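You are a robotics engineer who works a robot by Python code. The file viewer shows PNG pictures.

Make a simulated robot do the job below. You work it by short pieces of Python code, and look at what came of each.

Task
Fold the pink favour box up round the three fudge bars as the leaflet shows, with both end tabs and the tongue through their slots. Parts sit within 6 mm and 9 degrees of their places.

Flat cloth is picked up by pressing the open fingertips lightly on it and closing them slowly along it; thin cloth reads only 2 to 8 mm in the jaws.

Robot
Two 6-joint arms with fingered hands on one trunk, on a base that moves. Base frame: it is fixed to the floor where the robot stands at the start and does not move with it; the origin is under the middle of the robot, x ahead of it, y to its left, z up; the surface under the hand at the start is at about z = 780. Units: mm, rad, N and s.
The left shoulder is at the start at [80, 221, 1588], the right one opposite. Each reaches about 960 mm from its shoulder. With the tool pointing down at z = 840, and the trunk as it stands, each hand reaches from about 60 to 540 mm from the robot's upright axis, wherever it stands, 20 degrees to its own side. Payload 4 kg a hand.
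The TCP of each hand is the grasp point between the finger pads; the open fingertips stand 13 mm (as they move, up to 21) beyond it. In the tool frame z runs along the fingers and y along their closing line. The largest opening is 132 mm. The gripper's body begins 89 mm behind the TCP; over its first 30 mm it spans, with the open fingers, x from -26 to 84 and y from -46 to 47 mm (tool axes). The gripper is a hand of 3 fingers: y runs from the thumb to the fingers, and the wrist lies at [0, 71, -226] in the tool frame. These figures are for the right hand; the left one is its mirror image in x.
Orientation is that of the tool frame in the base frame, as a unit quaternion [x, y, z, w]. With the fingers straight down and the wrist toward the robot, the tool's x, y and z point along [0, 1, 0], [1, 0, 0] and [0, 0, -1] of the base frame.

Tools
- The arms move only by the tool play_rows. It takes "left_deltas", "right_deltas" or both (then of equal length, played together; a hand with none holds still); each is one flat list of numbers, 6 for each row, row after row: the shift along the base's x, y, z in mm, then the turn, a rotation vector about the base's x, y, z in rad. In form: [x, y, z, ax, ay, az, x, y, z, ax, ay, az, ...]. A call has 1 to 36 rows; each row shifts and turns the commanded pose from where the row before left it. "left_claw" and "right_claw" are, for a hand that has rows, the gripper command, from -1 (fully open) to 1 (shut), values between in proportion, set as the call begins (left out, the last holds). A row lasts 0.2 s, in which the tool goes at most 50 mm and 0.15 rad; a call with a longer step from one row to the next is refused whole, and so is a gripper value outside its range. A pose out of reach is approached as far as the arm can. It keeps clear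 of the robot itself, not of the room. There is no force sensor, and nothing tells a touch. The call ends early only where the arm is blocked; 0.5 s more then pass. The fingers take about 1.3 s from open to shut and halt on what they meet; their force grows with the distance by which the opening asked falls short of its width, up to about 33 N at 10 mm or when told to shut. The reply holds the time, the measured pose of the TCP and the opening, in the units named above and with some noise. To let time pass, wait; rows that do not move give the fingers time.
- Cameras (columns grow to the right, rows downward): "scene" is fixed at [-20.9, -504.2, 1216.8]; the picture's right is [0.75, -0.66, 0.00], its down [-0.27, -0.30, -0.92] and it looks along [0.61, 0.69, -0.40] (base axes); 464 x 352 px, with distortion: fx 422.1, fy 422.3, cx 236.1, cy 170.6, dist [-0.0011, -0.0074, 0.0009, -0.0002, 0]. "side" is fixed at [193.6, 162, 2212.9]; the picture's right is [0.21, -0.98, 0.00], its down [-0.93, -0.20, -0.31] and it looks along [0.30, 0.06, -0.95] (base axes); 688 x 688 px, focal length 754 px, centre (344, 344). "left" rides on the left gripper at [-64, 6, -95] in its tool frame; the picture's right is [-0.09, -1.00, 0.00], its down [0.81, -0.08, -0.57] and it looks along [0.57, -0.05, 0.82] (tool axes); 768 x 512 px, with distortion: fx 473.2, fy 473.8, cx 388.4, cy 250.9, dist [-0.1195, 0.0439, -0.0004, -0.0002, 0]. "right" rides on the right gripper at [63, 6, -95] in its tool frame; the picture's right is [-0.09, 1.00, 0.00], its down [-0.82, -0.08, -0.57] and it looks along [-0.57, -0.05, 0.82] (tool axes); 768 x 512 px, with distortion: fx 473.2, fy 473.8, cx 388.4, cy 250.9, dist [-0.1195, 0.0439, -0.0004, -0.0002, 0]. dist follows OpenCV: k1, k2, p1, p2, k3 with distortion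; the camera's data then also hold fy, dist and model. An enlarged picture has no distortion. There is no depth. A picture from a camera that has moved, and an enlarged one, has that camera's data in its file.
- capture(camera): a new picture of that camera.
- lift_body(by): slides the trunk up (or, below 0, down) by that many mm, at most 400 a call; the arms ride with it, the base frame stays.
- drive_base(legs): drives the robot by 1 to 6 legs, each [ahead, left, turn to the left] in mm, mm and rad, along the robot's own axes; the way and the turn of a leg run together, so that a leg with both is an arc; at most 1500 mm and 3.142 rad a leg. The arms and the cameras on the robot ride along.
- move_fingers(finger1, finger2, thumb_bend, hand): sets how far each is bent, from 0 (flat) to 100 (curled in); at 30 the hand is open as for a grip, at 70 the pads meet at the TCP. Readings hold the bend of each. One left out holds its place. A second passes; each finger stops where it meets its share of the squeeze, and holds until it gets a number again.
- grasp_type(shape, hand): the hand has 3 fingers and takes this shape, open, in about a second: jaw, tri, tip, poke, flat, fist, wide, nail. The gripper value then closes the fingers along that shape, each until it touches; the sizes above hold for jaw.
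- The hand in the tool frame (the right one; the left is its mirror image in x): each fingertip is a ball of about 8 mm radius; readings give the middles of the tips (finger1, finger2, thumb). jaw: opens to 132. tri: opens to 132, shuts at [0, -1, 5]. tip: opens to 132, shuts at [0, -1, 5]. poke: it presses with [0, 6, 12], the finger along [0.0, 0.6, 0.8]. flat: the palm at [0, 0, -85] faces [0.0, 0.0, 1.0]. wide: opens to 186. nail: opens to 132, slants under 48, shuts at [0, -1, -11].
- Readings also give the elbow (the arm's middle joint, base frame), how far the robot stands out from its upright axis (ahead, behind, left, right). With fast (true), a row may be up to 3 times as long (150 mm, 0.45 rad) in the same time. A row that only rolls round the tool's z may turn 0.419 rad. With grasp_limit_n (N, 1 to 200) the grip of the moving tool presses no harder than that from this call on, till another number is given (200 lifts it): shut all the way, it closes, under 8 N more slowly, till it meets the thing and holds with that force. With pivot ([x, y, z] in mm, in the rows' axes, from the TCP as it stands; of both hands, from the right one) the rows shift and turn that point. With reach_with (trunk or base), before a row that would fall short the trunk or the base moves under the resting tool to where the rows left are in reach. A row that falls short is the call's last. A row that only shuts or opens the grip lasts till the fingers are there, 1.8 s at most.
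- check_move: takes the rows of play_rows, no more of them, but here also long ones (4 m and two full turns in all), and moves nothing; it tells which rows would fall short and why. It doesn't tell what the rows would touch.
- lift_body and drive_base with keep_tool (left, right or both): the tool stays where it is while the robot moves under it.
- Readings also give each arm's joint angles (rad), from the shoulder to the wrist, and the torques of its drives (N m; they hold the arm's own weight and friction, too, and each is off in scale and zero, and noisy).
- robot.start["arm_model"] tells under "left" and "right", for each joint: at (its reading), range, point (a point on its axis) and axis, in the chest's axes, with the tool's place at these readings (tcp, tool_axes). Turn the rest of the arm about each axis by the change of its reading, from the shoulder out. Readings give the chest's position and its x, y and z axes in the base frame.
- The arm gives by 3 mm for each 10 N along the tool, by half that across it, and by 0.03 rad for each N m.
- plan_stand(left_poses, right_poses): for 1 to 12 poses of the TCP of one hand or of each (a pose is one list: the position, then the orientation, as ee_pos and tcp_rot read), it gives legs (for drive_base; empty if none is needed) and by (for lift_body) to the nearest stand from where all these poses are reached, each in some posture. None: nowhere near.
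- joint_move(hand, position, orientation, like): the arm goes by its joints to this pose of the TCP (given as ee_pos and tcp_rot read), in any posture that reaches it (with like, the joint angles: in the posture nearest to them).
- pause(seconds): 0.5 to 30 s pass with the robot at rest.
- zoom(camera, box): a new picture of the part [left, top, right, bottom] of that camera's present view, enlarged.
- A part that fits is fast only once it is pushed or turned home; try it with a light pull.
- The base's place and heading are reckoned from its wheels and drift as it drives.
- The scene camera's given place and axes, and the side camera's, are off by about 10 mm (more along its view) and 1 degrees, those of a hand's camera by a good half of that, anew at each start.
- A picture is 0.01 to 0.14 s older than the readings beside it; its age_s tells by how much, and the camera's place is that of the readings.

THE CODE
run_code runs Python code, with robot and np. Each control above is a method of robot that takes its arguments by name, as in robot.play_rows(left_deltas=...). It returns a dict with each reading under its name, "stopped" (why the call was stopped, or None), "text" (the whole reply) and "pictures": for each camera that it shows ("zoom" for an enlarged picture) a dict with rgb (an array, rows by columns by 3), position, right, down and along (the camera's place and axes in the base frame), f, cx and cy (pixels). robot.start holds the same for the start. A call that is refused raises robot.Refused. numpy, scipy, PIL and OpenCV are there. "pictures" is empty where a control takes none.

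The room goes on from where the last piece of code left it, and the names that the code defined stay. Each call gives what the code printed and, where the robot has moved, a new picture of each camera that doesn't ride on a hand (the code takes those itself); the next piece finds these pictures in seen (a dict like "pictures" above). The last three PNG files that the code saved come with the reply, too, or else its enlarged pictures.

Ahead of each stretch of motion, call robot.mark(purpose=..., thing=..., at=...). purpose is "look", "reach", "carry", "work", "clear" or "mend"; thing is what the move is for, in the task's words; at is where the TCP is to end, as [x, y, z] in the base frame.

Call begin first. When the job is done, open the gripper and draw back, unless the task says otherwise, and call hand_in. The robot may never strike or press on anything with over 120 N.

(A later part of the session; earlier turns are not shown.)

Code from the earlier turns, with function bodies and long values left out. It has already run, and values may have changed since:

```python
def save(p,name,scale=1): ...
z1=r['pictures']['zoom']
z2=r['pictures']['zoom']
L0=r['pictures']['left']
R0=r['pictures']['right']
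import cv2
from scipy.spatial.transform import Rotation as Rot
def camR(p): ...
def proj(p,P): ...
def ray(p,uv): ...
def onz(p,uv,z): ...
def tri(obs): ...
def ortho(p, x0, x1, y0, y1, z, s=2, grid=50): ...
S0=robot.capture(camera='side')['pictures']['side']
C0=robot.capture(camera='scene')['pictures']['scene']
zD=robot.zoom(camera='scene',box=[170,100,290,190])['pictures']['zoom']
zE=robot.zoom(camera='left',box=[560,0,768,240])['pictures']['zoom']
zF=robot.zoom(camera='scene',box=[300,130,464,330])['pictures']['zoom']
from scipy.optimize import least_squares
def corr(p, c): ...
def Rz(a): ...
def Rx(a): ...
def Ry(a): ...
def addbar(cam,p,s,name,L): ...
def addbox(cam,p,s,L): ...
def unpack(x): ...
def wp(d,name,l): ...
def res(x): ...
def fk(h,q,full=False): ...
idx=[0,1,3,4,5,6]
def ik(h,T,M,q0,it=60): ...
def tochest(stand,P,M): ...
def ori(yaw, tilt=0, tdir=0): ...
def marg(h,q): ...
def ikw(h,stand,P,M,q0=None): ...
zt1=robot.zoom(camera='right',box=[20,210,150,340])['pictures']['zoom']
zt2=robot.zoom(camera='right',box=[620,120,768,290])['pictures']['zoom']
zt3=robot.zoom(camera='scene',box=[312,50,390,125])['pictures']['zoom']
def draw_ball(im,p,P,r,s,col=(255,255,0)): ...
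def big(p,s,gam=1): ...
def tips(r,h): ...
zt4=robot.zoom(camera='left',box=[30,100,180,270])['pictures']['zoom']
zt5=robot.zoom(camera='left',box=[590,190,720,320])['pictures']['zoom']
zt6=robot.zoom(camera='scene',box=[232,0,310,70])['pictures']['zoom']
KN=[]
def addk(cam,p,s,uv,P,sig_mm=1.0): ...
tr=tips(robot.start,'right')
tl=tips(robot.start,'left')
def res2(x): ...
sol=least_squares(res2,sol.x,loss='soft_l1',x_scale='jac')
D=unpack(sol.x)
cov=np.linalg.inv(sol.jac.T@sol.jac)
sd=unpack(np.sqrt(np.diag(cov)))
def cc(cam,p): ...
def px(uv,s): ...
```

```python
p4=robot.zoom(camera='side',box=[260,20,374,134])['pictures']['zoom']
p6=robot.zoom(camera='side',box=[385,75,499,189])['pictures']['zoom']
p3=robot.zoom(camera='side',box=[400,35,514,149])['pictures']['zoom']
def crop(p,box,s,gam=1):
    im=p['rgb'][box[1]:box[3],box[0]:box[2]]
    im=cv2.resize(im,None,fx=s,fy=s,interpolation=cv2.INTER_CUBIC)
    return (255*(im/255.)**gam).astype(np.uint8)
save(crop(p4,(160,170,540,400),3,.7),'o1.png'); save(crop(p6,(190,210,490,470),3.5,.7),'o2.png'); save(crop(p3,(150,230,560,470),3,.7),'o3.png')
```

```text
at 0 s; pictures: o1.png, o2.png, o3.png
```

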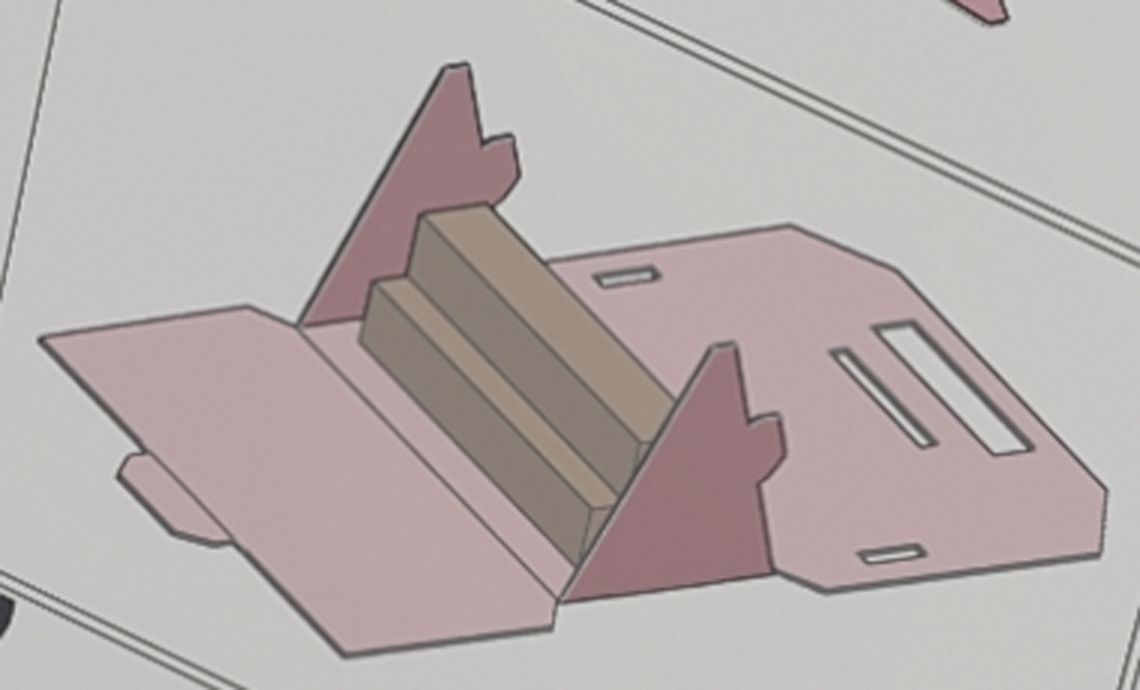

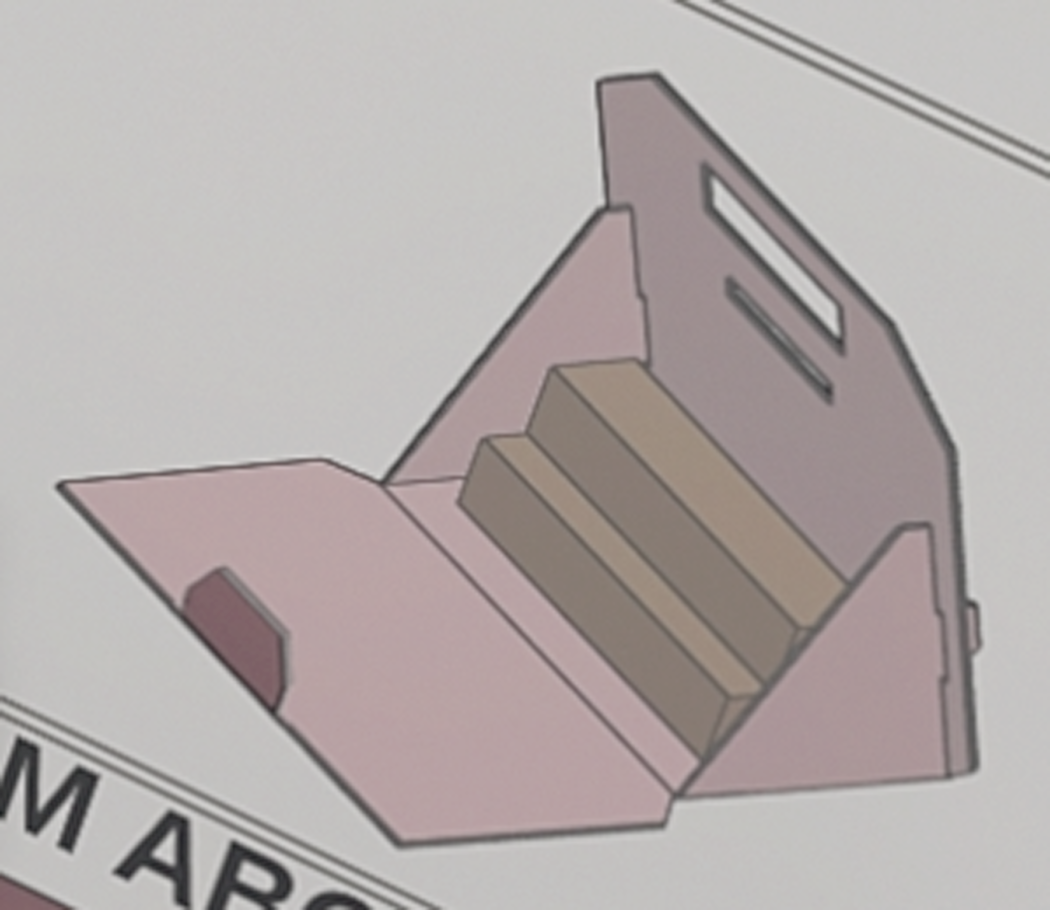

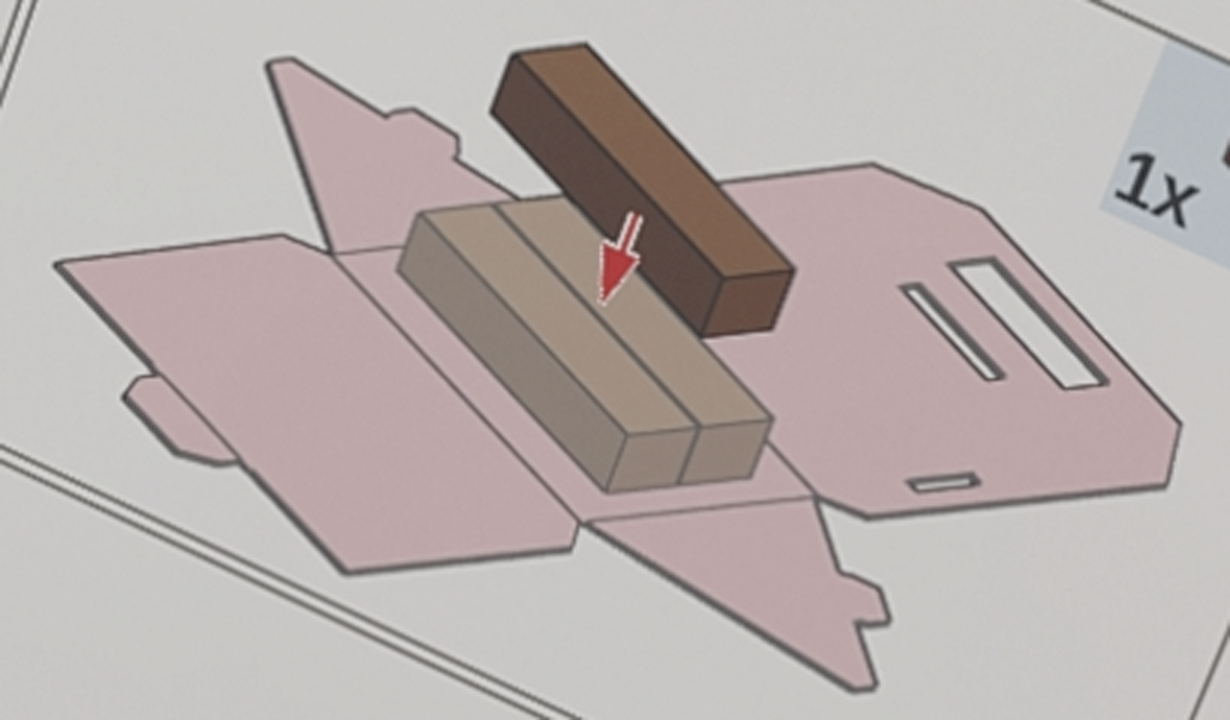

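```python
SC=D['sc']
def homog(A,B):
    H,_=cv2.findHomography(np.array(A,float),np.array(B,float)); return H
H3=homog([(56,264),(346,571),(573,548),(285,234),(868,516),(1167,485),(1182,423),(983,209),(873,163),(854,690),(875,687),(267,62),(292,58),(582,522),(815,495),(332,254)],
 np.array([(-161.2,76.7),(-161.2,-76.7),(-62.7,-76.7),(-62.7,76.7),(62.6,-76.8),(187,-76.8),(212.2,-51.6),(212.2,51.6),(187,76.8),(-4.8,-153.8),(4.8,-153.8),(-4.8,153.8),(4.8,153.8),(-50.5,-66),(50.5,-66),(-50.5,66)])*SC)
print(cv2.perspectiveTransform(np.array([[(397,271),(607,493),(679,484),(752,476)]],float),H3))
def dlt(X,U):
    A=[]
    for (x,y,z),(u,v) in zip(X,U):
        A+=[[x,y,z,1,0,0,0,0,-u*x,-u*y,-u*z,-u],[0,0,0,0,x,y,z,1,-v*x,-v*y,-v*z,-v]]
    A=np.array(A); s=np.linalg.lstsq(A[:,:11],-A[:,11],rcond=None)[0]; return np.r_[s,1].reshape(3,4)
def pj(P,X): h=P@np.r_[X,1]; return h[:2]/h[2]
al=np.arctan2(87.8,44.0)
def bk(s,v): return (50.5-s*np.cos(al),v,s*np.sin(al))
X=np.array([(-161.2,76.7,0),(-161.2,-76.7,0),(-62.7,-76.7,0),(-62.7,76.7,0),(-50.5,66,0),(-50.5,-66,0),(48.8,-66,0),(4.8,-66,87.8),(-4.8,-66,87.8),(4.8,66,87.8),(-4.8,66,87.8),bk(161.7,51.6),bk(136.5,76.8),bk(161.7,-51.6),bk(136.5,-76.8)])*SC
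U=[(58,485),(400,843),(665,825),(323,459),(385,484),(677,796),(950,776),(930,523),(903,525),(631,205),(603,207),(657,74),(598,80),(890,320),(953,450)]
P6=dlt(X,U); print(np.array([pj(P6,x)-u for x,u in zip(X,U)]).T)
for th in (80,90,95,100,105,110):
    t=np.radians(th); print(th,[pj(P6,np.array([-161.2-21.7*np.cos(t),v,21.7*np.sin(t)])*SC) for v in(14,-14)])
print('bars',[pj(P6,np.array(x)) for x in[(-29.3,53.4,1),(-29.3,53.4,22),(-14.5,53.4,22),(-14.5,53.4,43),(14.5,53.4,43),(-29.3,-53.4,22),(-14.5,-53.4,43)]])
np.set_printoptions(precision=2)
print('C from here')
for z in (1587,1560,1530,1500):
    for t in (0,5,10):
        q,e=ikw('right',(0,0,0,z),(449,-232,790),ori(-10,t,-10)); print(z,t,q,round(e,1))
print('place')
for z in (1530,1500,1470,1440):
    st=(76,203,-.193,z)
    for t in (0,5,10):
        q,e=ikw('right',st,(581,104,792),ori(-11,t,-11)); print(z,t,q,round(e,1))
    for P,y in (((696,487,790),-42),((696,487,790),-132),((791,601,790),-119.5),((567,107,790),-101),((567,107,900),-101),((567,107,790),169)):
        q,e=ikw('left',st,P,ori(y)); print('    L',P,y,q,round(e,1))
```

```text
[[[-30.5  54.2]
  [-29.1 -53.3]
  [  1.5 -52.8]
  [ 32.  -52.8]]]
[[ 1.1 -0.7  1.9  1.1 -3.9 -0.7 -0.1  0.5  0.7 -0.5  0.9 -3.3  3.9 -0.4 -0.7]
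 [-1.5  1.1 -1.   2.  -0.4  0.1 -0.6 -0.1  0.1  0.8  1.2 -1.2 -1.3  2.  -1.1]]
80 [array([210.6, 568.7]), array([272.8, 634.7])]
90 [array([221.1, 566.9]), array([283.3, 632.9])]
95 [array([226.1, 566.8]), array([288.3, 632.8])]
100 [array([230.8, 567.1]), array([293.1, 633.1])]
105 [array([235.4, 567.9]), array([297.7, 633.9])]
110 [array([239.7, 569.2]), array([302. , 635.2])]
bars [array([464.9, 503.7]), array([488.5, 440.1]), array([529.6, 436.6]), array([553.4, 372.6]), array([634.5, 365.6]), array([732.2, 697.9]), array([798.1, 631.3])]
C from here
1587 0 [ 0.05  0.51  0.    0.3   0.08 -1.51  0.09] 0.0
1587 5 [ 0.05  0.32  0.    0.65  0.07 -1.58  0.11] 0.0
1587 10 [ 0.04  0.23  0.    0.81  0.07 -1.56  0.12] 0.0
1560 0 [ 0.05  0.34  0.    0.71  0.08 -1.74  0.11] 0.0
1560 5 [ 0.05  0.24  0.    0.87  0.07 -1.72  0.12] 0.0
1560 10 [ 0.04  0.17  0.    0.99  0.07 -1.68  0.12] 0.0
1530 0 [ 0.05  0.26  0.    0.92  0.08 -1.88  0.12] 0.0
1530 5 [ 0.05  0.19  0.    1.05  0.08 -1.84  0.13] 0.0
1530 10 [ 0.04  0.12  0.    1.15  0.07 -1.79  0.13] 0.0
1500 0 [ 0.05  0.21  0.    1.09  0.09 -2.    0.13] 0.0
1500 5 [ 0.05  0.15  0.    1.19  0.08 -1.95  0.13] 0.0
1500 10 [ 0.04  0.08  0.    1.28  0.07 -1.89  0.14] 0.0
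place
1530 0 [-0.41  0.61  0.    0.43  0.25 -1.69  0.36] 32.8
1530 5 [-0.43  0.6   0.    0.43  0.24 -1.6   0.36] 16.8
1530 10 [-0.45  0.63  0.    0.33  0.22 -1.45  0.36] 0.0
    L (696, 487, 790) -42 [ 0.26  0.58  0.    0.49 -0.46 -1.59 -0.68] 34.0
    L (696, 487, 790) -132 [ 0.26  0.31  0.    0.85 -0.71 -0.76 -1.94] 0.0
    L (791, 601, 790) -119.5 [ 0.44  0.54  0.    0.59 -0.7  -0.7  -1.91] 51.1
    L (567, 107, 790) -101 [-0.61  0.64  0.    0.29 -0.56 -1.4  -0.73] 3.9
    L (567, 107, 900) -101 [-0.61  0.37  0.    1.1  -0.58 -1.87 -1.02] 0.0
    L (567, 107, 790) 169 [-0.57  0.18  0.    1.04 -0.57 -0.69 -2.23] 0.0
1500 0 [-0.41  0.6   0.    0.52  0.26 -1.76  0.38] 11.3
1500 5 [-0.43  0.61  0.    0.47  0.24 -1.65  0.38] 0.0
1500 10 [-0.45  0.49  0.    0.71  0.22 -1.67  0.41] 0.0
    L (696, 487, 790) -42 [ 0.26  0.65  0.    0.41 -0.48 -1.57 -0.67] 13.5
    L (696, 487, 790) -132 [ 0.26  0.26  0.    1.02 -0.64 -0.85 -2.05] 0.0
    L (791, 601, 790) -119.5 [ 0.44  0.58  0.    0.58 -0.68 -0.75 -1.93] 32.7
    L (567, 107, 790) -101 [-0.61  0.5   0.    0.65 -0.55 -1.59 -0.85] 0.0
    L (567, 107, 900) -101 [-0.61  0.36  0.    1.21 -0.6  -1.95 -1.08] 0.0
    L (567, 107, 790) 169 [-0.57  0.14  0.    1.19 -0.51 -0.78 -2.31] 0.0
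1470 0 [-0.41  0.63  0.    0.51  0.27 -1.8   0.39] 0.0
1470 5 [-0.43  0.51  0.    0.75  0.25 -1.82  0.42] 0.0
1470 10 [-0.45  0.43  0.    0.9   0.22 -1.8   0.44] 0.0
    L (696, 487, 790) -42 [ 0.26  0.66  0.    0.47 -0.48 -1.65 -0.71] 0.0
    L (696, 487, 790) -132 [ 0.26  0.23  0.    1.16 -0.59 -0.94 -2.13] 0.0
    L (791, 601, 790) -119.5 [ 0.43  0.68  0.    0.44 -0.74 -0.74 -1.87] 13.9
    L (567, 107, 790) -101 [-0.61  0.43  0.    0.86 -0.56 -1.71 -0.92] 0.0
    L (567, 107, 900) -101 [-0.61  0.35  0.    1.31 -0.62 -2.01 -1.14] 5.6
    L (567, 107, 790) 169 [-0.57  0.11  0.    1.32 -0.47 -0.87 -2.37] 0.0
1440 0 [-0.41  0.55  0.    0.76  0.28 -1.95  0.43] 0.0
1440 5 [-0.43  0.46  0.    0.92  0.26 -1.94  0.45] 0.0
1440 10 [-0.45  0.39  0.    1.04  0.23 -1.91  0.47] 0.0
    L (696, 487, 790) -42 [ 0.26  0.56  0.    0.73 -0.49 -1.8  -0.79] 0.0
    L (696, 487, 790) -132 [ 0.26  0.2   0.    1.28 -0.55 -1.02 -2.19] 0.0
    L (791, 601, 790) -119.5 [ 0.43  0.7   0.    0.48 -0.71 -0.8  -1.92] 0.0
    L (567, 107, 790) -101 [-0.61  0.39  0.    1.01 -0.57 -1.81 -0.98] 0.0
    L (567, 107, 900) -101 [-0.61  0.36  0.    1.39 -0.65 -2.01 -1.2 ] 32.1
    L (567, 107, 790) 169 [-0.57  0.09  0.    1.43 -0.44 -0.95 -2.42] 0.0
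at 0 s; pictures: none, as the robot has not moved
```

```python
from scipy.interpolate import PchipInterpolator
from scipy.spatial.transform import Slerp
ST=dict(robot.start); CMD={}
def pose(h,r=None):
    r=r or ST; return np.array(r[h+'_ee_pos'],float),Rot.from_quat(r[h+'_tcp_rot']).as_matrix()
def sync(hs=('left','right')):
    for h in hs: CMD[h]=pose(h)
sync()
def upd(r):
    global ST
    ST={**ST,**{k:v for k,v in r.items() if k!='pictures'}}; return r
def path(start,wps,v=42,w=0.125,n=None,ease=True):
    Ps=np.array([start[0]]+[np.array(p,float) for p,m in wps]); Ms=[start[1]]+[m for p,m in wps]
    Rs=Rot.from_matrix(np.array(Ms))
    c=[max(np.linalg.norm(Ps[i+1]-Ps[i])/v,(Rs[i+1]*Rs[i].inv()).magnitude()/w,1e-3) for i in range(len(wps))]
    t=np.r_[0,np.cumsum(c)]
    f=PchipInterpolator(t,Ps); sl=Slerp(t,Rs)
    if n is None: n=max(1,int(np.ceil(t[-1]+(1.2 if ease and t[-1]>1.5 else 0))))
    wt=np.ones(n)
    if ease and n>=4: wt[0]=.55; wt[-1]=.4; wt[-2]=.85
    s=np.minimum(np.cumsum(wt)/wt.sum()*t[-1],t[-1])
    return [(f(x),sl(x).as_matrix()) for x in s]
def rows(start,L):
    out=[]; p,m=start
    for P,M in L:
        out+=list(P-p)+list(Rot.from_matrix(M@m.T).as_rotvec()); p,m=P,M
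    return [float(x) for x in out]
def curstand():
    x,y,th=ST['robot x, y, heading']; return (x,y,th,ST['chest position'][2])
def ikpath(h,L,stand=None,q0=None,verbose=True):
    stand=stand or curstand(); q=np.array(ST[h+'_joint angles']) if q0 is None else q0; worst=0; Q=[]
    for P,M in L:
        q,e=ikw(h,stand,P,M,q); Q.append(q); worst=max(worst,e)
    Q=np.array(Q)
    if verbose: print(h,'n',len(L),'ik err',round(worst,1),'q min',Q.min(0)[idx],'max',Q.max(0)[idx])
    return Q
def plan(left=None,right=None,v=42,w=0.125,ease=True,n=None):
    W={h:x for h,x in(('left',left),('right',right)) if x is not None}
    if n is None: n=max(len(path(CMD[h],W[h],v,w,ease=ease)) for h in W)
    return {h:path(CMD[h],W[h],v,w,n,ease) for h in W}
def chk(L):
    for h in L: ikpath(h,L[h])
    r=robot.check_move(**{h+'_deltas':rows(CMD[h],L[h]) for h in L}); print(r['text'][:600])
def show(hs=('left','right')):
    for h in hs:
        p,m=pose(h); print(h,p,'err',p-CMD[h][0],'rot err',np.degrees(Rot.from_matrix(m@CMD[h][1].T).as_rotvec()),'gap',ST[h+'_finger_gap'],'tips',ST[h+'_fingertips'],'q',ST[h+'_joint angles'])
def run(L,**kw):
    r=robot.play_rows(**{h+'_deltas':rows(CMD[h],L[h]) for h in L},**kw); upd(r)
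    for h in L: CMD[h]=L[h][-1]
    if r['stopped']: print('STOPPED',r['stopped'],r['text'][:500])
    show(list(L)); return r
def hold(h,n=1,**kw): return run({h:[CMD[h]]*n},**kw)
def claw(gap): return float(np.clip(1-2*gap/132,-1,1))
PC=np.array([449.3,-231.8,0]); yawC=np.degrees(D['C'][2])+90
L=plan(right=[((520,-180,935),ori(-7)),(PC+[0,0,850],ori(yawC))],left=[((560,390,1045),ori(-31,25,20))])
chk(L)
st=(76,203,-.193,1457)
print(ikpath('left',[(Rz(-.193)@np.array([560,390,915])+[76,203,0],ori(-42,25,9)),((696,487,850),ori(-42,10,48)),((696,487,801),ori(-42,10,48)),((660,440,900),ori(-50,25,20)),((570,300,940),ori(-80,30,0)),((552,110,870),ori(-101,15,-11)),((552,110,803),ori(-101,10,-11)),((791,601,850),ori(-119.5,10,-29.5)),((791,601,801),ori(-119.5,10,-29.5))],st))
print(ikpath('right',[((575,104,870),ori(-11,15,-11)),((582,104,830),ori(-11,4,-11)),((582,104,805),ori(-11))],st))
print(ikpath('right',[((449,-232,803),ori(-10)),((449,-232,880),ori(-10)),((510,0,1000),ori(0,15,0))]))
```

```text
left n 9 ik err 0.0 q min [ 0.01  0.21  1.   -0.54 -1.95 -0.78] max [ 0.22  0.62  1.58 -0.03 -1.83 -0.05]
right n 9 ik err 44.7 q min [-0.21  0.26  0.58  0.08 -2.01  0.12] max [ 0.06  0.78  1.01  0.16 -1.89  0.25]
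right hand would fall short: row 1, 2, 3, 4, 5 (row 1: joint 5 at its end (1 is at the shoulder); short by 18.0 mm and 0.017 rad; another posture of the arm reaches the last pose; with reach_with the robot looks for a place from which the rows are in reach)
left fingertips at the last pose, as now bent (base frame): [[614.0, 341.0, 1059.0], [625.0, 361.0, 1067.0], [500.0, 431.0, 1024.0]]
right fingertips at the last pose, as now bent (base frame): [[522.0, -235.0, 846.0], [518.0, -259.0, 846.0], [373.0, -221.0, 847.0]]
left n 9 ik err 0.0 q min [-0.7  -0.15  0.72 -0.8  -1.92 -2.12] max [ 0.48  0.55  2.01 -0.47 -0.72 -0.67]
[[ 0.22  0.21  0.    1.59 -0.54 -1.87 -0.78]
 [ 0.21  0.41  0.    1.1  -0.6  -1.92 -0.77]
 [ 0.21  0.46  0.    0.88 -0.58 -1.77 -0.67]
 [ 0.07  0.1   0.    1.66 -0.67 -1.88 -0.78]
 [-0.38 -0.15  0.    2.01 -0.8  -1.88 -0.88]
 [-0.7   0.19  0.    1.47 -0.71 -1.9  -0.93]
 [-0.68  0.25  0.    1.19 -0.64 -1.78 -0.86]
 [ 0.48  0.49  0.    0.98 -0.47 -0.89 -2.12]
 [ 0.48  0.55  0.    0.72 -0.56 -0.72 -1.99]]
right n 3 ik err 18.9 q min [-0.47  0.29  0.73  0.22 -2.01  0.43] max [-0.41  0.56  1.38  0.28 -1.93  0.53]
[[-0.47  0.29  0.    1.38  0.22 -2.01  0.53]
 [-0.43  0.46  0.    0.98  0.27 -2.01  0.47]
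 [-0.41  0.56  0.    0.73  0.28 -1.93  0.43]]
right n 3 ik err 17.9 q min [-0.46  0.22  0.54  0.08 -2.01  0.1 ] max [ 0.06  0.4   1.37  0.22 -1.65  0.53]
[[ 0.06  0.4   0.    0.54  0.08 -1.65  0.1 ]
 [ 0.06  0.22  0.    1.09  0.08 -2.01  0.13]
 [-0.46  0.3   0.    1.37  0.22 -2.01  0.53]]
at 0 s; pictures: scene, side
```

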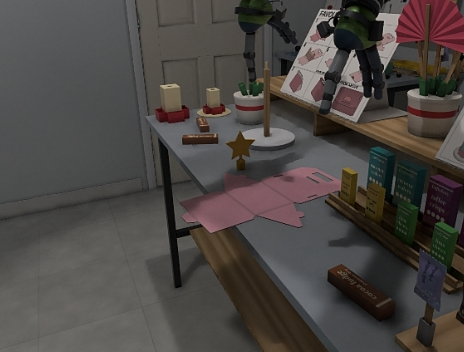

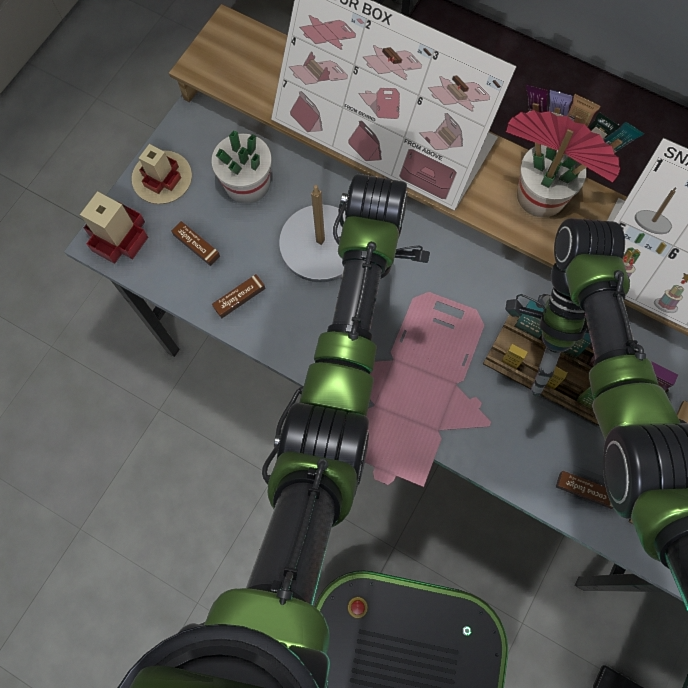

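```python
PC=np.array([450.0,-227.5,0])
L=plan(right=[((590,-105,990),ori(-2,10,0)),((510,-185,915),ori(-7,11,0)),(PC+[0,0,850],ori(yawC))],left=[((560,390,1045),ori(-31,25,20))])
Q=ikpath('right',L['right']); print(Q[:,5])
r=robot.check_move(**{h+'_deltas':rows(CMD[h],L[h]) for h in L}); print(r['text'][:400])
if 'fall short' not in r['text']:
    robot.mark(purpose='reach',thing='first fudge bar',at=[450,-227.5,803])
    run(L,right_claw=claw(56))
    R1=robot.capture(camera='right'); upd(R1); R1=R1['pictures']['right']
    L1=robot.capture(camera='left')['pictures']['left']
    def barpts(q,z=None):
        z=D['zt'] if z is None else z
        return np.array([Rz(q[2])@(np.array([a,b,c])*D['dim']*[.5,.5,1])+[q[0],q[1],z] for c in(0,1) for a,b in((1,1),(1,-1),(-1,-1),(-1,1))])
    def line(im,p,A,B,s,col=(255,255,0)):
        U=proj(p,np.linspace(A,B,12))
        if np.abs(U).max()>5000: return
        cv2.polylines(im,[np.round(((U+.5)*s-.5)*16).astype(np.int32)],False,col,1,cv2.LINE_AA,4)
    def drawbar(im,p,q,s,z=None,col=(255,255,0)):
        B=barpts(q,z)
        for i in range(4):
            line(im,p,B[i],B[(i+1)%4],s,col); line(im,p,B[4+i],B[4+(i+1)%4],s,col); line(im,p,B[i],B[i+4],s,col)
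    im=big(R1,1.4,.7); drawbar(im,cc('right',R1),D['C'],1.4); save(im,'o1.png')
    im=big(L1,1.4,.7); drawbar(im,cc('left',L1),D['A'],1.4);drawbar(im,cc('left',L1),D['B'],1.4); save(im,'o2.png')
```

```text
right n 9 ik err 17.2 q min [-0.23  0.23  0.72  0.09 -2.01  0.13] max [ 0.05  0.71  1.2   0.16 -1.89  0.27]
[-2.01 -2.01 -2.01 -2.   -1.97 -1.94 -1.93 -1.91 -1.89]
right hand would fall short: row 1, 2, 3, 4, 5, 6, 8, 9 (row 1: joint 5 at its end (1 is at the shoulder); short by 17.0 mm and 0.052 rad; another posture of the arm reaches the last pose; with reach_with the robot looks for a place from which the rows are in reach)
left fingertips at the last pose, as now bent (base frame): [[614.0, 341.0, 1059.0], [625.0, 361.0, 1067.0], [500.0, 431.0, 1024.0]]
at 0 s; pictures: scene, side
```

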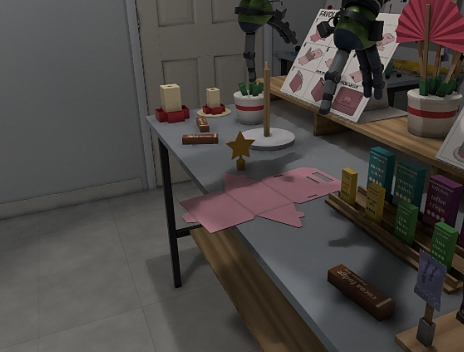

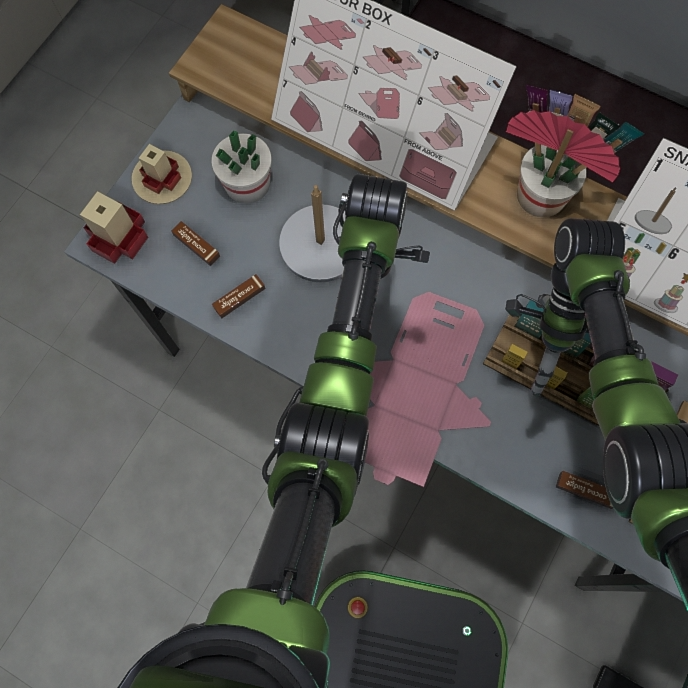

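```python
def probe(h,P,M):
    r=robot.check_move(**{h+'_deltas':rows(CMD[h],[(np.array(P,float),M)])})
    q,e=ikw(h,curstand(),P,M,np.array(ST[h+'_joint angles']))
    print(P,q[idx],round(e,1),r['text'].split('\n')[0][:200]); return r
for z in (803,830,850,870): r=probe('right',(450,-227.5,z),ori(yawC))
print(r.keys())
for t in (10,15,20,25,30): r=probe('right',(590,-105,990),ori(-2,t,0))
for t in (5,10,15,20): r=probe('right',(510,-185,915),ori(-7,t,0))
```

```text
(450, -227.5, 803) [ 0.05  0.41  0.54  0.08 -1.64  0.11] 0.0 right hand would fall short: row 1 (row 1: joint 5 at its end (1 is at the shoulder); short by 299.0 mm and 0.175 rad; another posture of the arm reaches the last pose; with reach_with the robot looks
(450, -227.5, 830) [ 0.05  0.31  0.8   0.09 -1.8   0.12] 0.0 right hand would fall short: row 1 (row 1: joint 5 at its end (1 is at the shoulder); short by 293.0 mm and 0.175 rad; another posture of the arm reaches the last pose; with reach_with the robot looks
(450, -227.5, 850) [ 0.05  0.27  0.93  0.09 -1.89  0.13] 0.0 right hand would fall short: row 1 (row 1: joint 5 at its end (1 is at the shoulder); short by 280.0 mm and 0.175 rad; another posture of the arm reaches the last pose; with reach_with the robot looks
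(450, -227.5, 870) [ 0.05  0.23  1.04  0.09 -1.97  0.14] 0.0 right hand would fall short: row 1 (row 1: joint 5 at its end (1 is at the shoulder); short by 274.0 mm and 0.192 rad; another posture of the arm reaches the last pose; with reach_with the robot looks
dict_keys(['stopped', 'text', 'right hand would fall short', 'right fingertips at the last pose, as now bent (base frame)', 'pictures'])
(590, -105, 990) [-0.21  0.49  1.03  0.14 -2.01  0.27] 11.7 right hand would fall short: row 1 (row 1: joint 5 at its end (1 is at the shoulder); short by 56.0 mm and 0.175 rad; no clear posture reaches the last pose from here; it does with the base 212.0 mm a
(590, -105, 990) [-0.21  0.42  1.15  0.12 -2.    0.27] 0.0 right hand would fall short: row 1 (row 1: joint 5 at its end (1 is at the shoulder); short by 57.0 mm and 0.262 rad; another posture of the arm reaches the last pose; with reach_with the robot looks 
(590, -105, 990) [-0.22  0.36  1.25  0.1  -1.95  0.27] 0.0 right hand would fall short: row 1 (row 1: joint 5 at its end (1 is at the shoulder); short by 58.0 mm and 0.349 rad; another posture of the arm reaches the last pose; with reach_with the robot looks 
(590, -105, 990) [-0.23  0.3   1.33  0.09 -1.88  0.28] 0.0 right hand would fall short: row 1 (row 1: joint 5 at its end (1 is at the shoulder); short by 58.0 mm and 0.436 rad; another posture of the arm reaches the last pose; with reach_with the robot looks 
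(590, -105, 990) [-0.24  0.24  1.4   0.07 -1.81  0.28] 0.0 right hand would fall short: row 1 (row 1: joint 5 at its end (1 is at the shoulder); short by 58.0 mm and 0.524 rad; another posture of the arm reaches the last pose; with reach_with the robot looks 
(510, -185, 915) [-0.05  0.31  1.09  0.12 -2.    0.19] 0.0 right hand would fall short: row 1 (row 1: joint 5 at its end (1 is at the shoulder); short by 190.0 mm and 0.157 rad; another posture of the arm reaches the last pose; with reach_with the robot looks
(510, -185, 915) [-0.06  0.24  1.19  0.11 -1.95  0.19] 0.0 right hand would fall short: row 1 (row 1: joint 5 at its end (1 is at the shoulder); short by 190.0 mm and 0.209 rad; another posture of the arm reaches the last pose; with reach_with the robot looks
(510, -185, 915) [-0.06  0.18  1.28  0.11 -1.89  0.18] 0.0 right hand would fall short: row 1 (row 1: joint 5 at its end (1 is at the shoulder); short by 191.0 mm and 0.297 rad; another posture of the arm reaches the last pose; with reach_with the robot looks
(510, -185, 915) [-0.06  0.12  1.36  0.1  -1.82  0.18] 0.0 right hand would fall short: row 1 (row 1: joint 5 at its end (1 is at the shoulder); short by 191.0 mm and 0.367 rad; another posture of the arm reaches the last pose; with reach_with the robot looks
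at 0 s; pictures: scene, side
```

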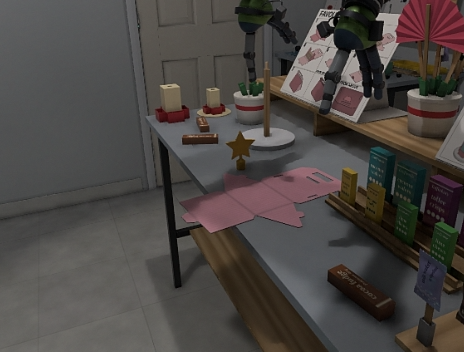

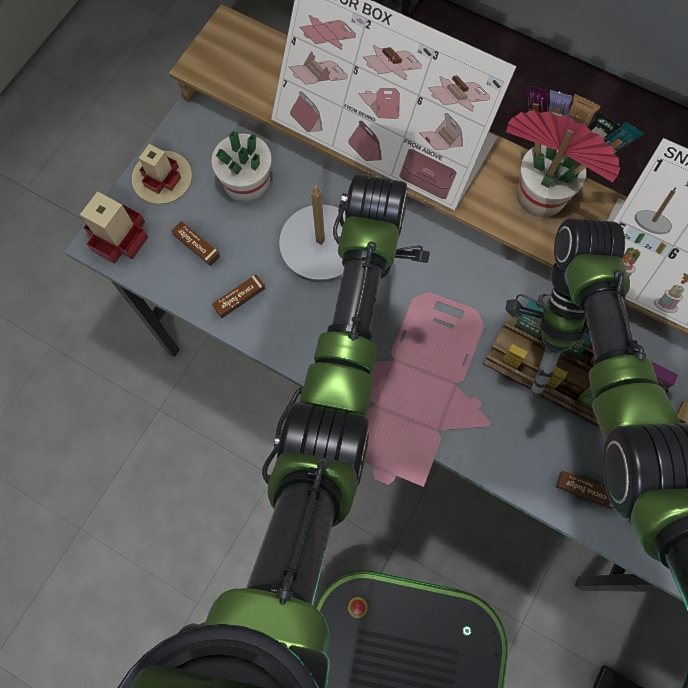

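```python
def fkw(h,stand,q):
    T,M=fk(h,q); x,y,th,z=stand; R=Rz(th); return R@(T+[7,0,z])+[x,y,0],R@M
def jpath(h,P,M,n,bulge=None,stand=None,q1=None):
    stand=stand or curstand(); P=np.array(P,float)
    q0=np.array(ST[h+'_joint angles']); 
    if q1 is None: q1,e=ikw(h,stand,P,M,q0)
    wt=np.ones(n); wt[0]=.55; wt[-1]=.4; wt[-2]=.85; s=np.cumsum(wt)/wt.sum()
    p0,m0=fkw(h,stand,q0); p1,m1=fkw(h,stand,q1); dp0=CMD[h][0]-p0; dp1=P-p1
    dr0=Rot.from_matrix(CMD[h][1]@m0.T).as_rotvec(); dr1=Rot.from_matrix(M@m1.T).as_rotvec()
    out=[]
    for x in s:
        q=q0+(q1-q0)*x+(0 if bulge is None else np.array(bulge)*np.sin(np.pi*x**.7))
        p,m=fkw(h,stand,q); out.append((p+dp0*(1-x)+dp1*x,Rot.from_rotvec(dr0*(1-x)+dr1*x).as_matrix()@m))
    return out
L=plan(left=[((560,390,1045),ori(-31,25,20))],n=9)
L['right']=jpath('right',PC+[0,0,835],ori(yawC),9,bulge=[0,-.13,0,.27,0,.05,0])
for p,m in L['right']: print(p,m[:,2])
Q=ikpath('right',L['right']); print(Q[:,5])
r=robot.check_move(**{h+'_deltas':rows(CMD[h],L[h]) for h in L}); print(r['text'][:400])
```

```text
[ 629.79  -84.06 1007.47] [ 0.08  0.02 -1.  ]
[ 621.52 -107.05  981.74] [ 0.16  0.02 -0.99]
[ 604.92 -130.38  957.8 ] [ 0.18  0.02 -0.98]
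[ 582.95 -152.85  933.78] [ 0.18  0.02 -0.98]
[ 556.78 -173.85  909.43] [ 0.16  0.01 -0.99]
[ 527.04 -192.96  885.24] [ 0.12  0.   -0.99]
[ 494.26 -209.86  861.93] [ 0.07 -0.   -1.  ]
[ 464.49 -222.3   843.31] [ 0.02 -0.   -1.  ]
[ 450.  -227.5  835. ] [ 0. -0. -1.]
right n 9 ik err 0.0 q min [-0.21  0.3   0.59  0.09 -1.96  0.12] max [ 0.05  0.77  0.9   0.16 -1.82  0.24]
[-1.96 -1.93 -1.9  -1.88 -1.86 -1.85 -1.84 -1.83 -1.82]
every row is in reach
left fingertips at the last pose, as now bent (base frame): [[614.0, 341.0, 1059.0], [625.0, 361.0, 1067.0], [500.0, 431.0, 1024.0]]
right fingertips at the last pose, as now bent (base frame): [[523.0, -231.0, 831.0], [518.0, -255.0, 831.0], [374.0, -216.0, 832.0]]
at 0 s; pictures: scene, side
```

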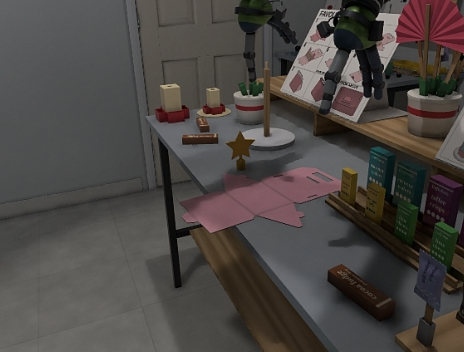

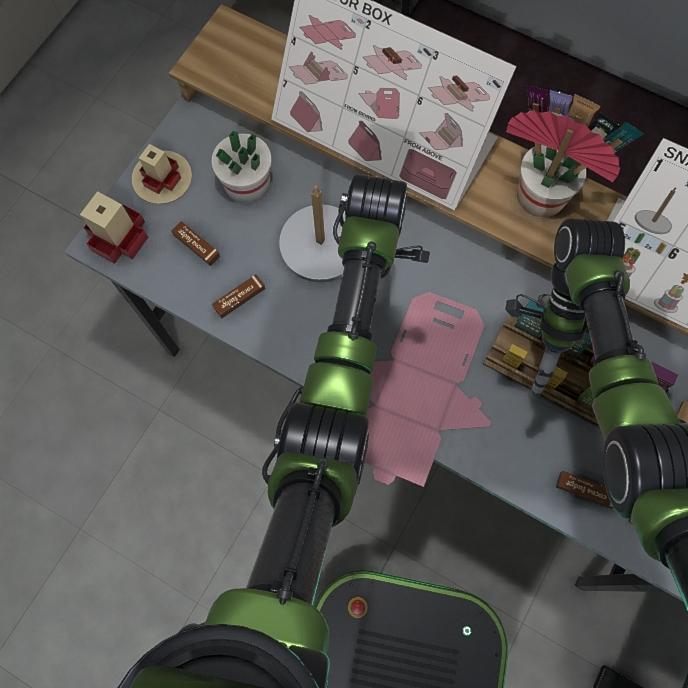

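```python
L['right']=[(p+[-4*b,0,10*b],m) for (p,m),b in zip(L['right'],[0,0,.3,.7,1,1,.7,.3,0])]
r=robot.check_move(**{h+'_deltas':rows(CMD[h],L[h]) for h in L}); print(r['text'][:100])
def barpts(q,z=None):
    z=D['zt'] if z is None else z
    return np.array([Rz(q[2])@(np.array([a,b,c])*D['dim']*[.5,.5,1])+[q[0],q[1],z] for c in(0,1) for a,b in((1,1),(1,-1),(-1,-1),(-1,1))])
def line(im,p,A,B,s,col=(255,255,0)):
    U=proj(p,np.linspace(A,B,12))
    if np.abs(U).max()>5000: return
    cv2.polylines(im,[np.round(((U+.5)*s-.5)*16).astype(np.int32)],False,col,1,cv2.LINE_AA,4)
def drawbar(im,p,q,s,z=None,col=(255,255,0)):
    B=barpts(q,z)
    for i in range(4):
        line(im,p,B[i],B[(i+1)%4],s,col); line(im,p,B[4+i],B[4+(i+1)%4],s,col); line(im,p,B[i],B[i+4],s,col)
def cap(c,box=None):
    r=robot.capture(camera=c) if box is None else robot.zoom(camera=c,box=[int(round(b)) for b in box])
    p=r['pictures'][c if box is None else 'zoom']; p['cam']=c; return p
if 'fall short' not in r['text']:
    robot.mark(purpose='reach',thing='first fudge bar',at=[450,-227.5,803])
    run(L,right_claw=claw(56))
    R1=cap('right'); L1=cap('left')
    im=big(R1,1.4,.7); drawbar(im,cc('right',R1),D['C'],1.4); save(im,'o1.png')
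    im=big(L1,1.4,.7); drawbar(im,cc('left',L1),D['A'],1.4);drawbar(im,cc('left',L1),D['B'],1.4); save(im,'o2.png')
    print(ST['chest position'],ST['robot x, y, heading'])
```

```text
every row is in reach
left fingertips at the last pose, as now bent (base frame): [[614.0, 341.0, 10
left [ 556.7  387.7 1048.7] err [-3.3 -2.3  3.7] rot err [-0.06  0.04  0.  ] gap 131.7 tips [[-12.1, 74.0, 4.6], [12.1, 73.5, 4.6], [-0.8, -74.5, 3.9]] q [0.213, 0.199, 0.0, 1.616, -0.541, -1.89, -0.789]
right [ 448.5 -231.   835.8] err [-1.5 -3.5  0.8] rot err [ 0.07 -0.09  0.03] gap 55.3 tips [[11.3, 35.3, 5.6], [-11.8, 34.8, 4.6], [-0.1, -37.5, 3.3]] q [0.052, 0.278, 0.0, 0.871, 0.084, -1.836, 0.117]
[3.8, -0.4, 1587.7] [-1.8, 1.6, -0.0]
at 3 s; pictures: scene, side, o1.png, o2.png
```

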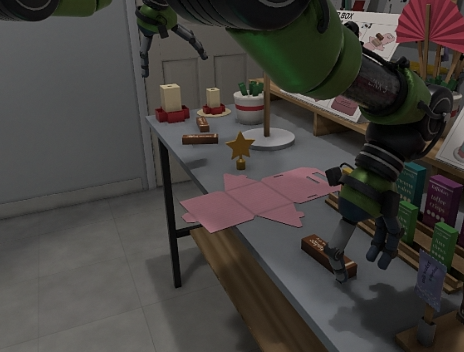

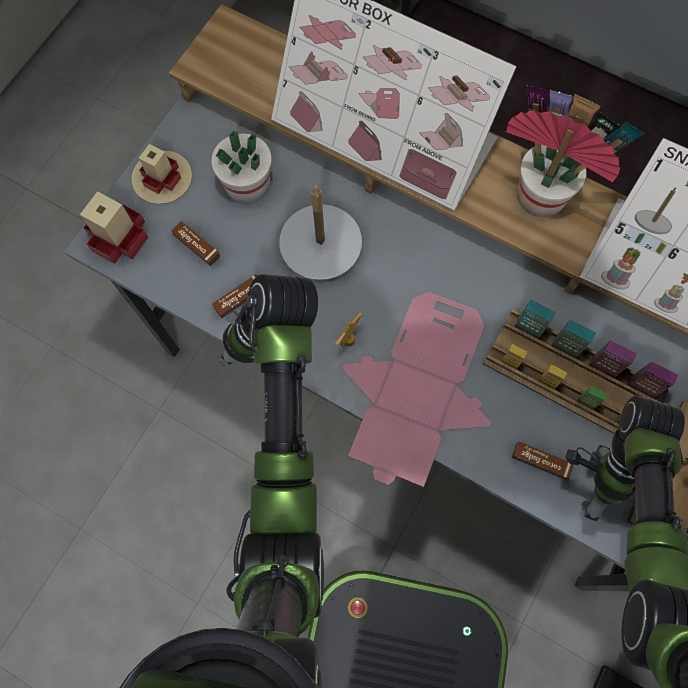

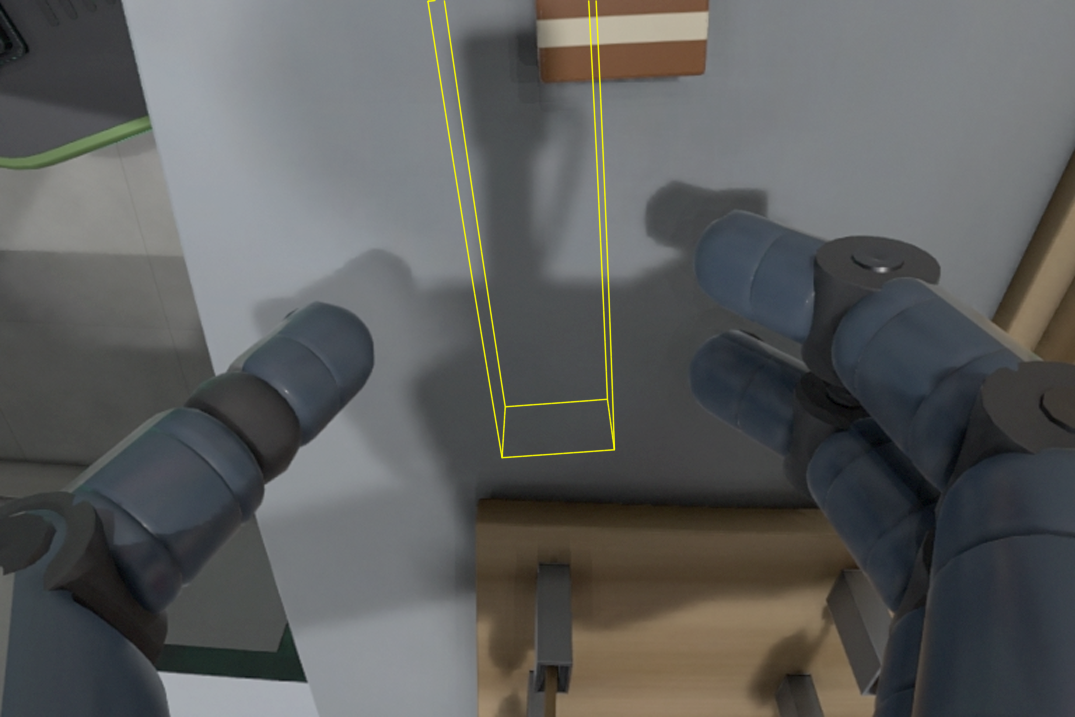

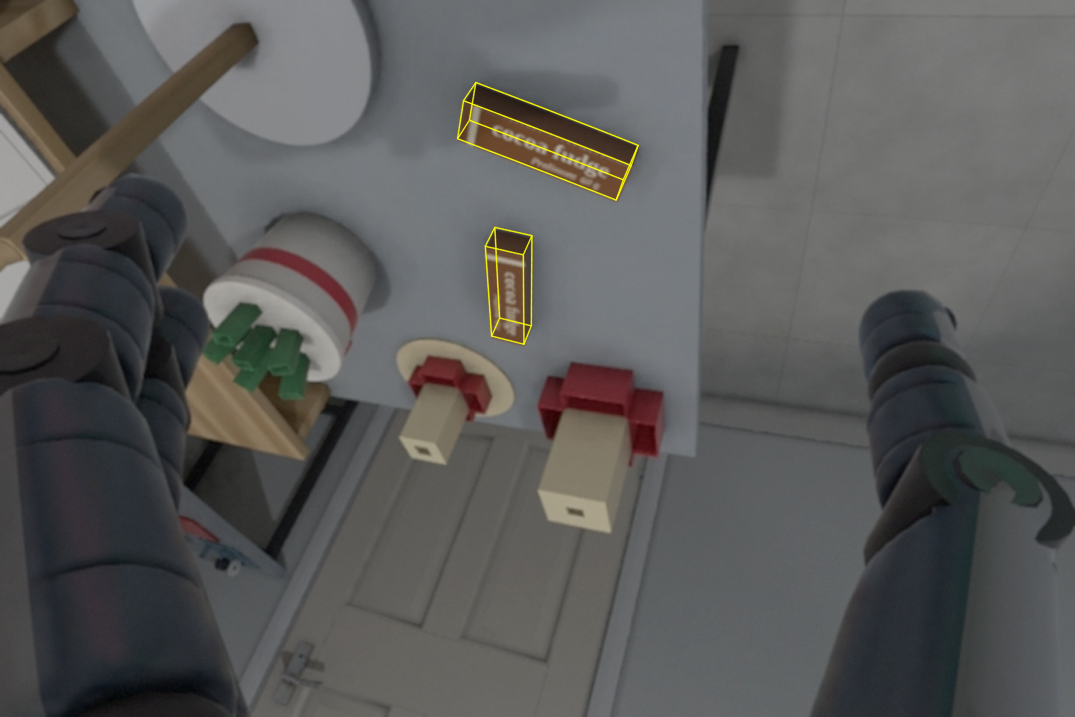

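```python
zJ=cap('side',[490,405,605,520]); zK=cap('scene',[292,215,402,298]); zL=cap('side',[335,285,545,495])
save(big(zJ,1.4,.8),'o1.png'); save(big(zK,2,.7),'o2.png'); save(zL,'o3.png')
```

```text
at 3 s; pictures: o1.png, o2.png, o3.png
```

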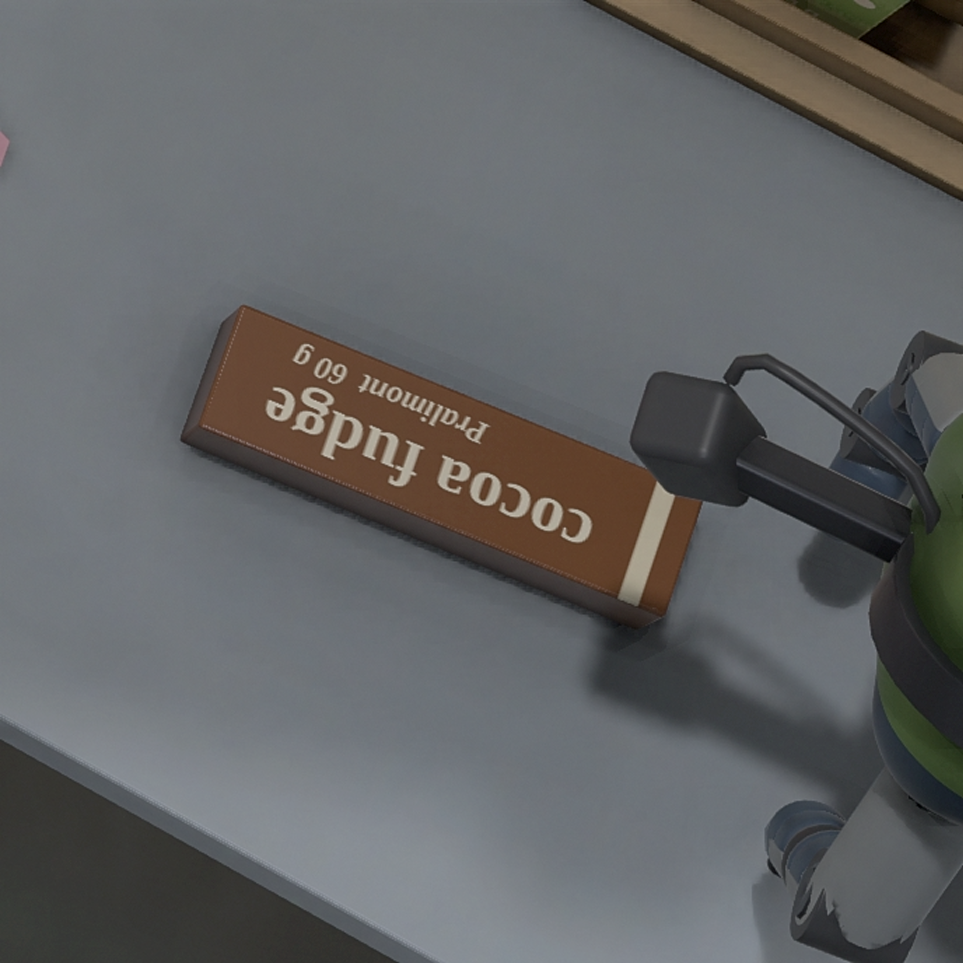

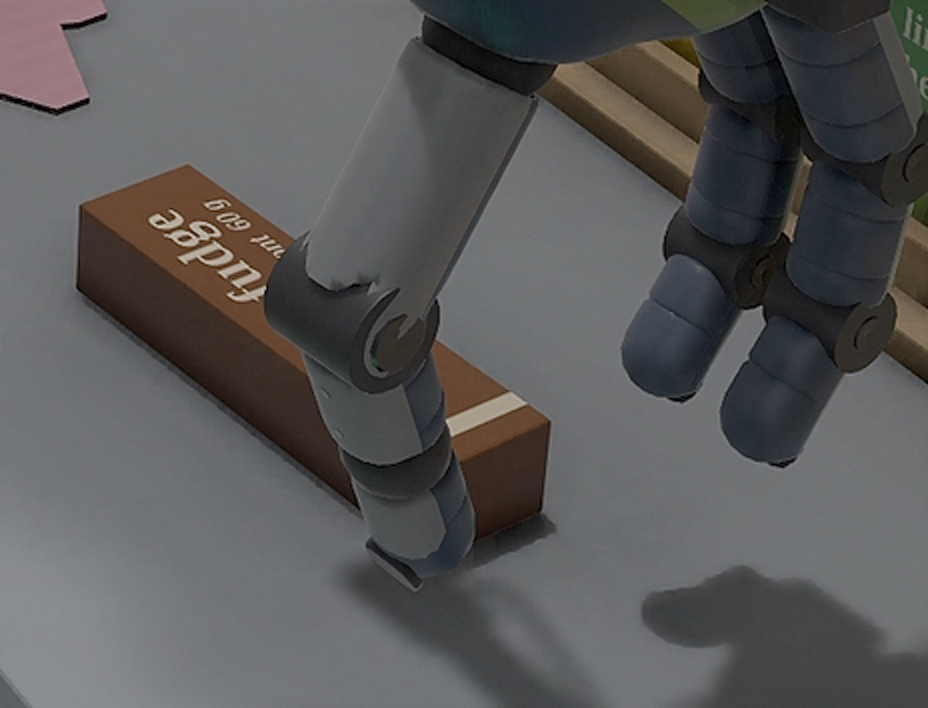

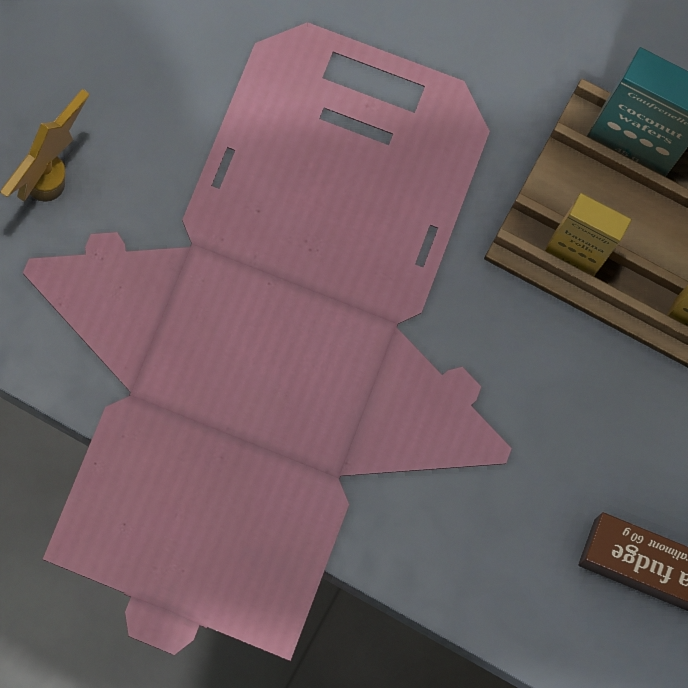

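```python
def fitbar(obs,q0,z=None):
    def f(q):
        return np.concatenate([proj(cc(p['cam'],p),Rz(q[2])@(np.array(l if len(l)==3 else (*l,1))*D['dim']*[.5,.5,1])+[q[0],q[1],D['zt'] if z is None else z])-px(uv,s) for p,s,uv,l in obs])
    o=least_squares(f,q0,x_scale=[1,1,.01]); return o.x,o.fun
o1=[(zJ,1.4,(243,305),(-1,1)),(zJ,1.4,(201,429),(-1,-1)),(zJ,1.4,(665,614),(1,-1)),(zJ,1.4,(180,439),(-1,-1,0))]
o2=[(zK,2,(79,206),(-1,-1)),(zK,2,(187,164),(-1,1)),(zK,2,(551,421),(1,1)),(zK,2,(77,288),(-1,-1,0)),(zK,2,(543,510),(1,1,0))]
o3=[(R1,1.4,(542,82),(1,-1)),(R1,1.4,(705,74),(1,1))]
for o in(o1,o2,o3,o1+o2+o3): print(fitbar(o,[480,-140,-1.75]))
qC=fitbar(o1+o2+o3,[480,-140,-1.75])[0]
im=big(zK,2,.7)
for P in tips(ST,'right'): draw_ball(im,cc('scene',zK),P,8,2)
save(im,'o1.png')
for z in(835,803): print(ikw('right',curstand(),(qC[0],qC[1],z),ori(np.degrees(qC[2])+90)))
```

```text
(array([ 486.71, -145.07,   -1.77]), array([-0.16,  0.46, -0.37, -2.15, -0.2 , -0.07,  0.74,  1.8 ]))
(array([ 486.07, -145.45,   -1.77]), array([ 0.68,  0.  ,  0.1 ,  0.83,  0.1 , -0.45, -0.08,  0.48, -0.73, -0.48]))
(array([ 485.63, -146.23,   -1.78]), array([ 1.68, -0.1 , -1.71, -0.09]))
(array([ 486.09, -145.52,   -1.78]), array([ 1.73,  1.68,  0.88, -1.17,  0.32,  3.25,  1.98,  2.76,  1.51, -0.42,  1.27,  0.69, -0.39,  0.16,  0.74,  0.04, -1.22,  0.14,  2.79, -3.31, -0.27,
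       -3.36]))
(array([-0.13,  0.49,  0.  ,  0.51,  0.21, -1.67,  0.28]), np.float64(0.020452861658421282))
(array([-0.13,  0.45,  0.  ,  0.54,  0.21, -1.65,  0.28]), np.float64(16.025041724429812))
at 3 s; pictures: o1.png
```

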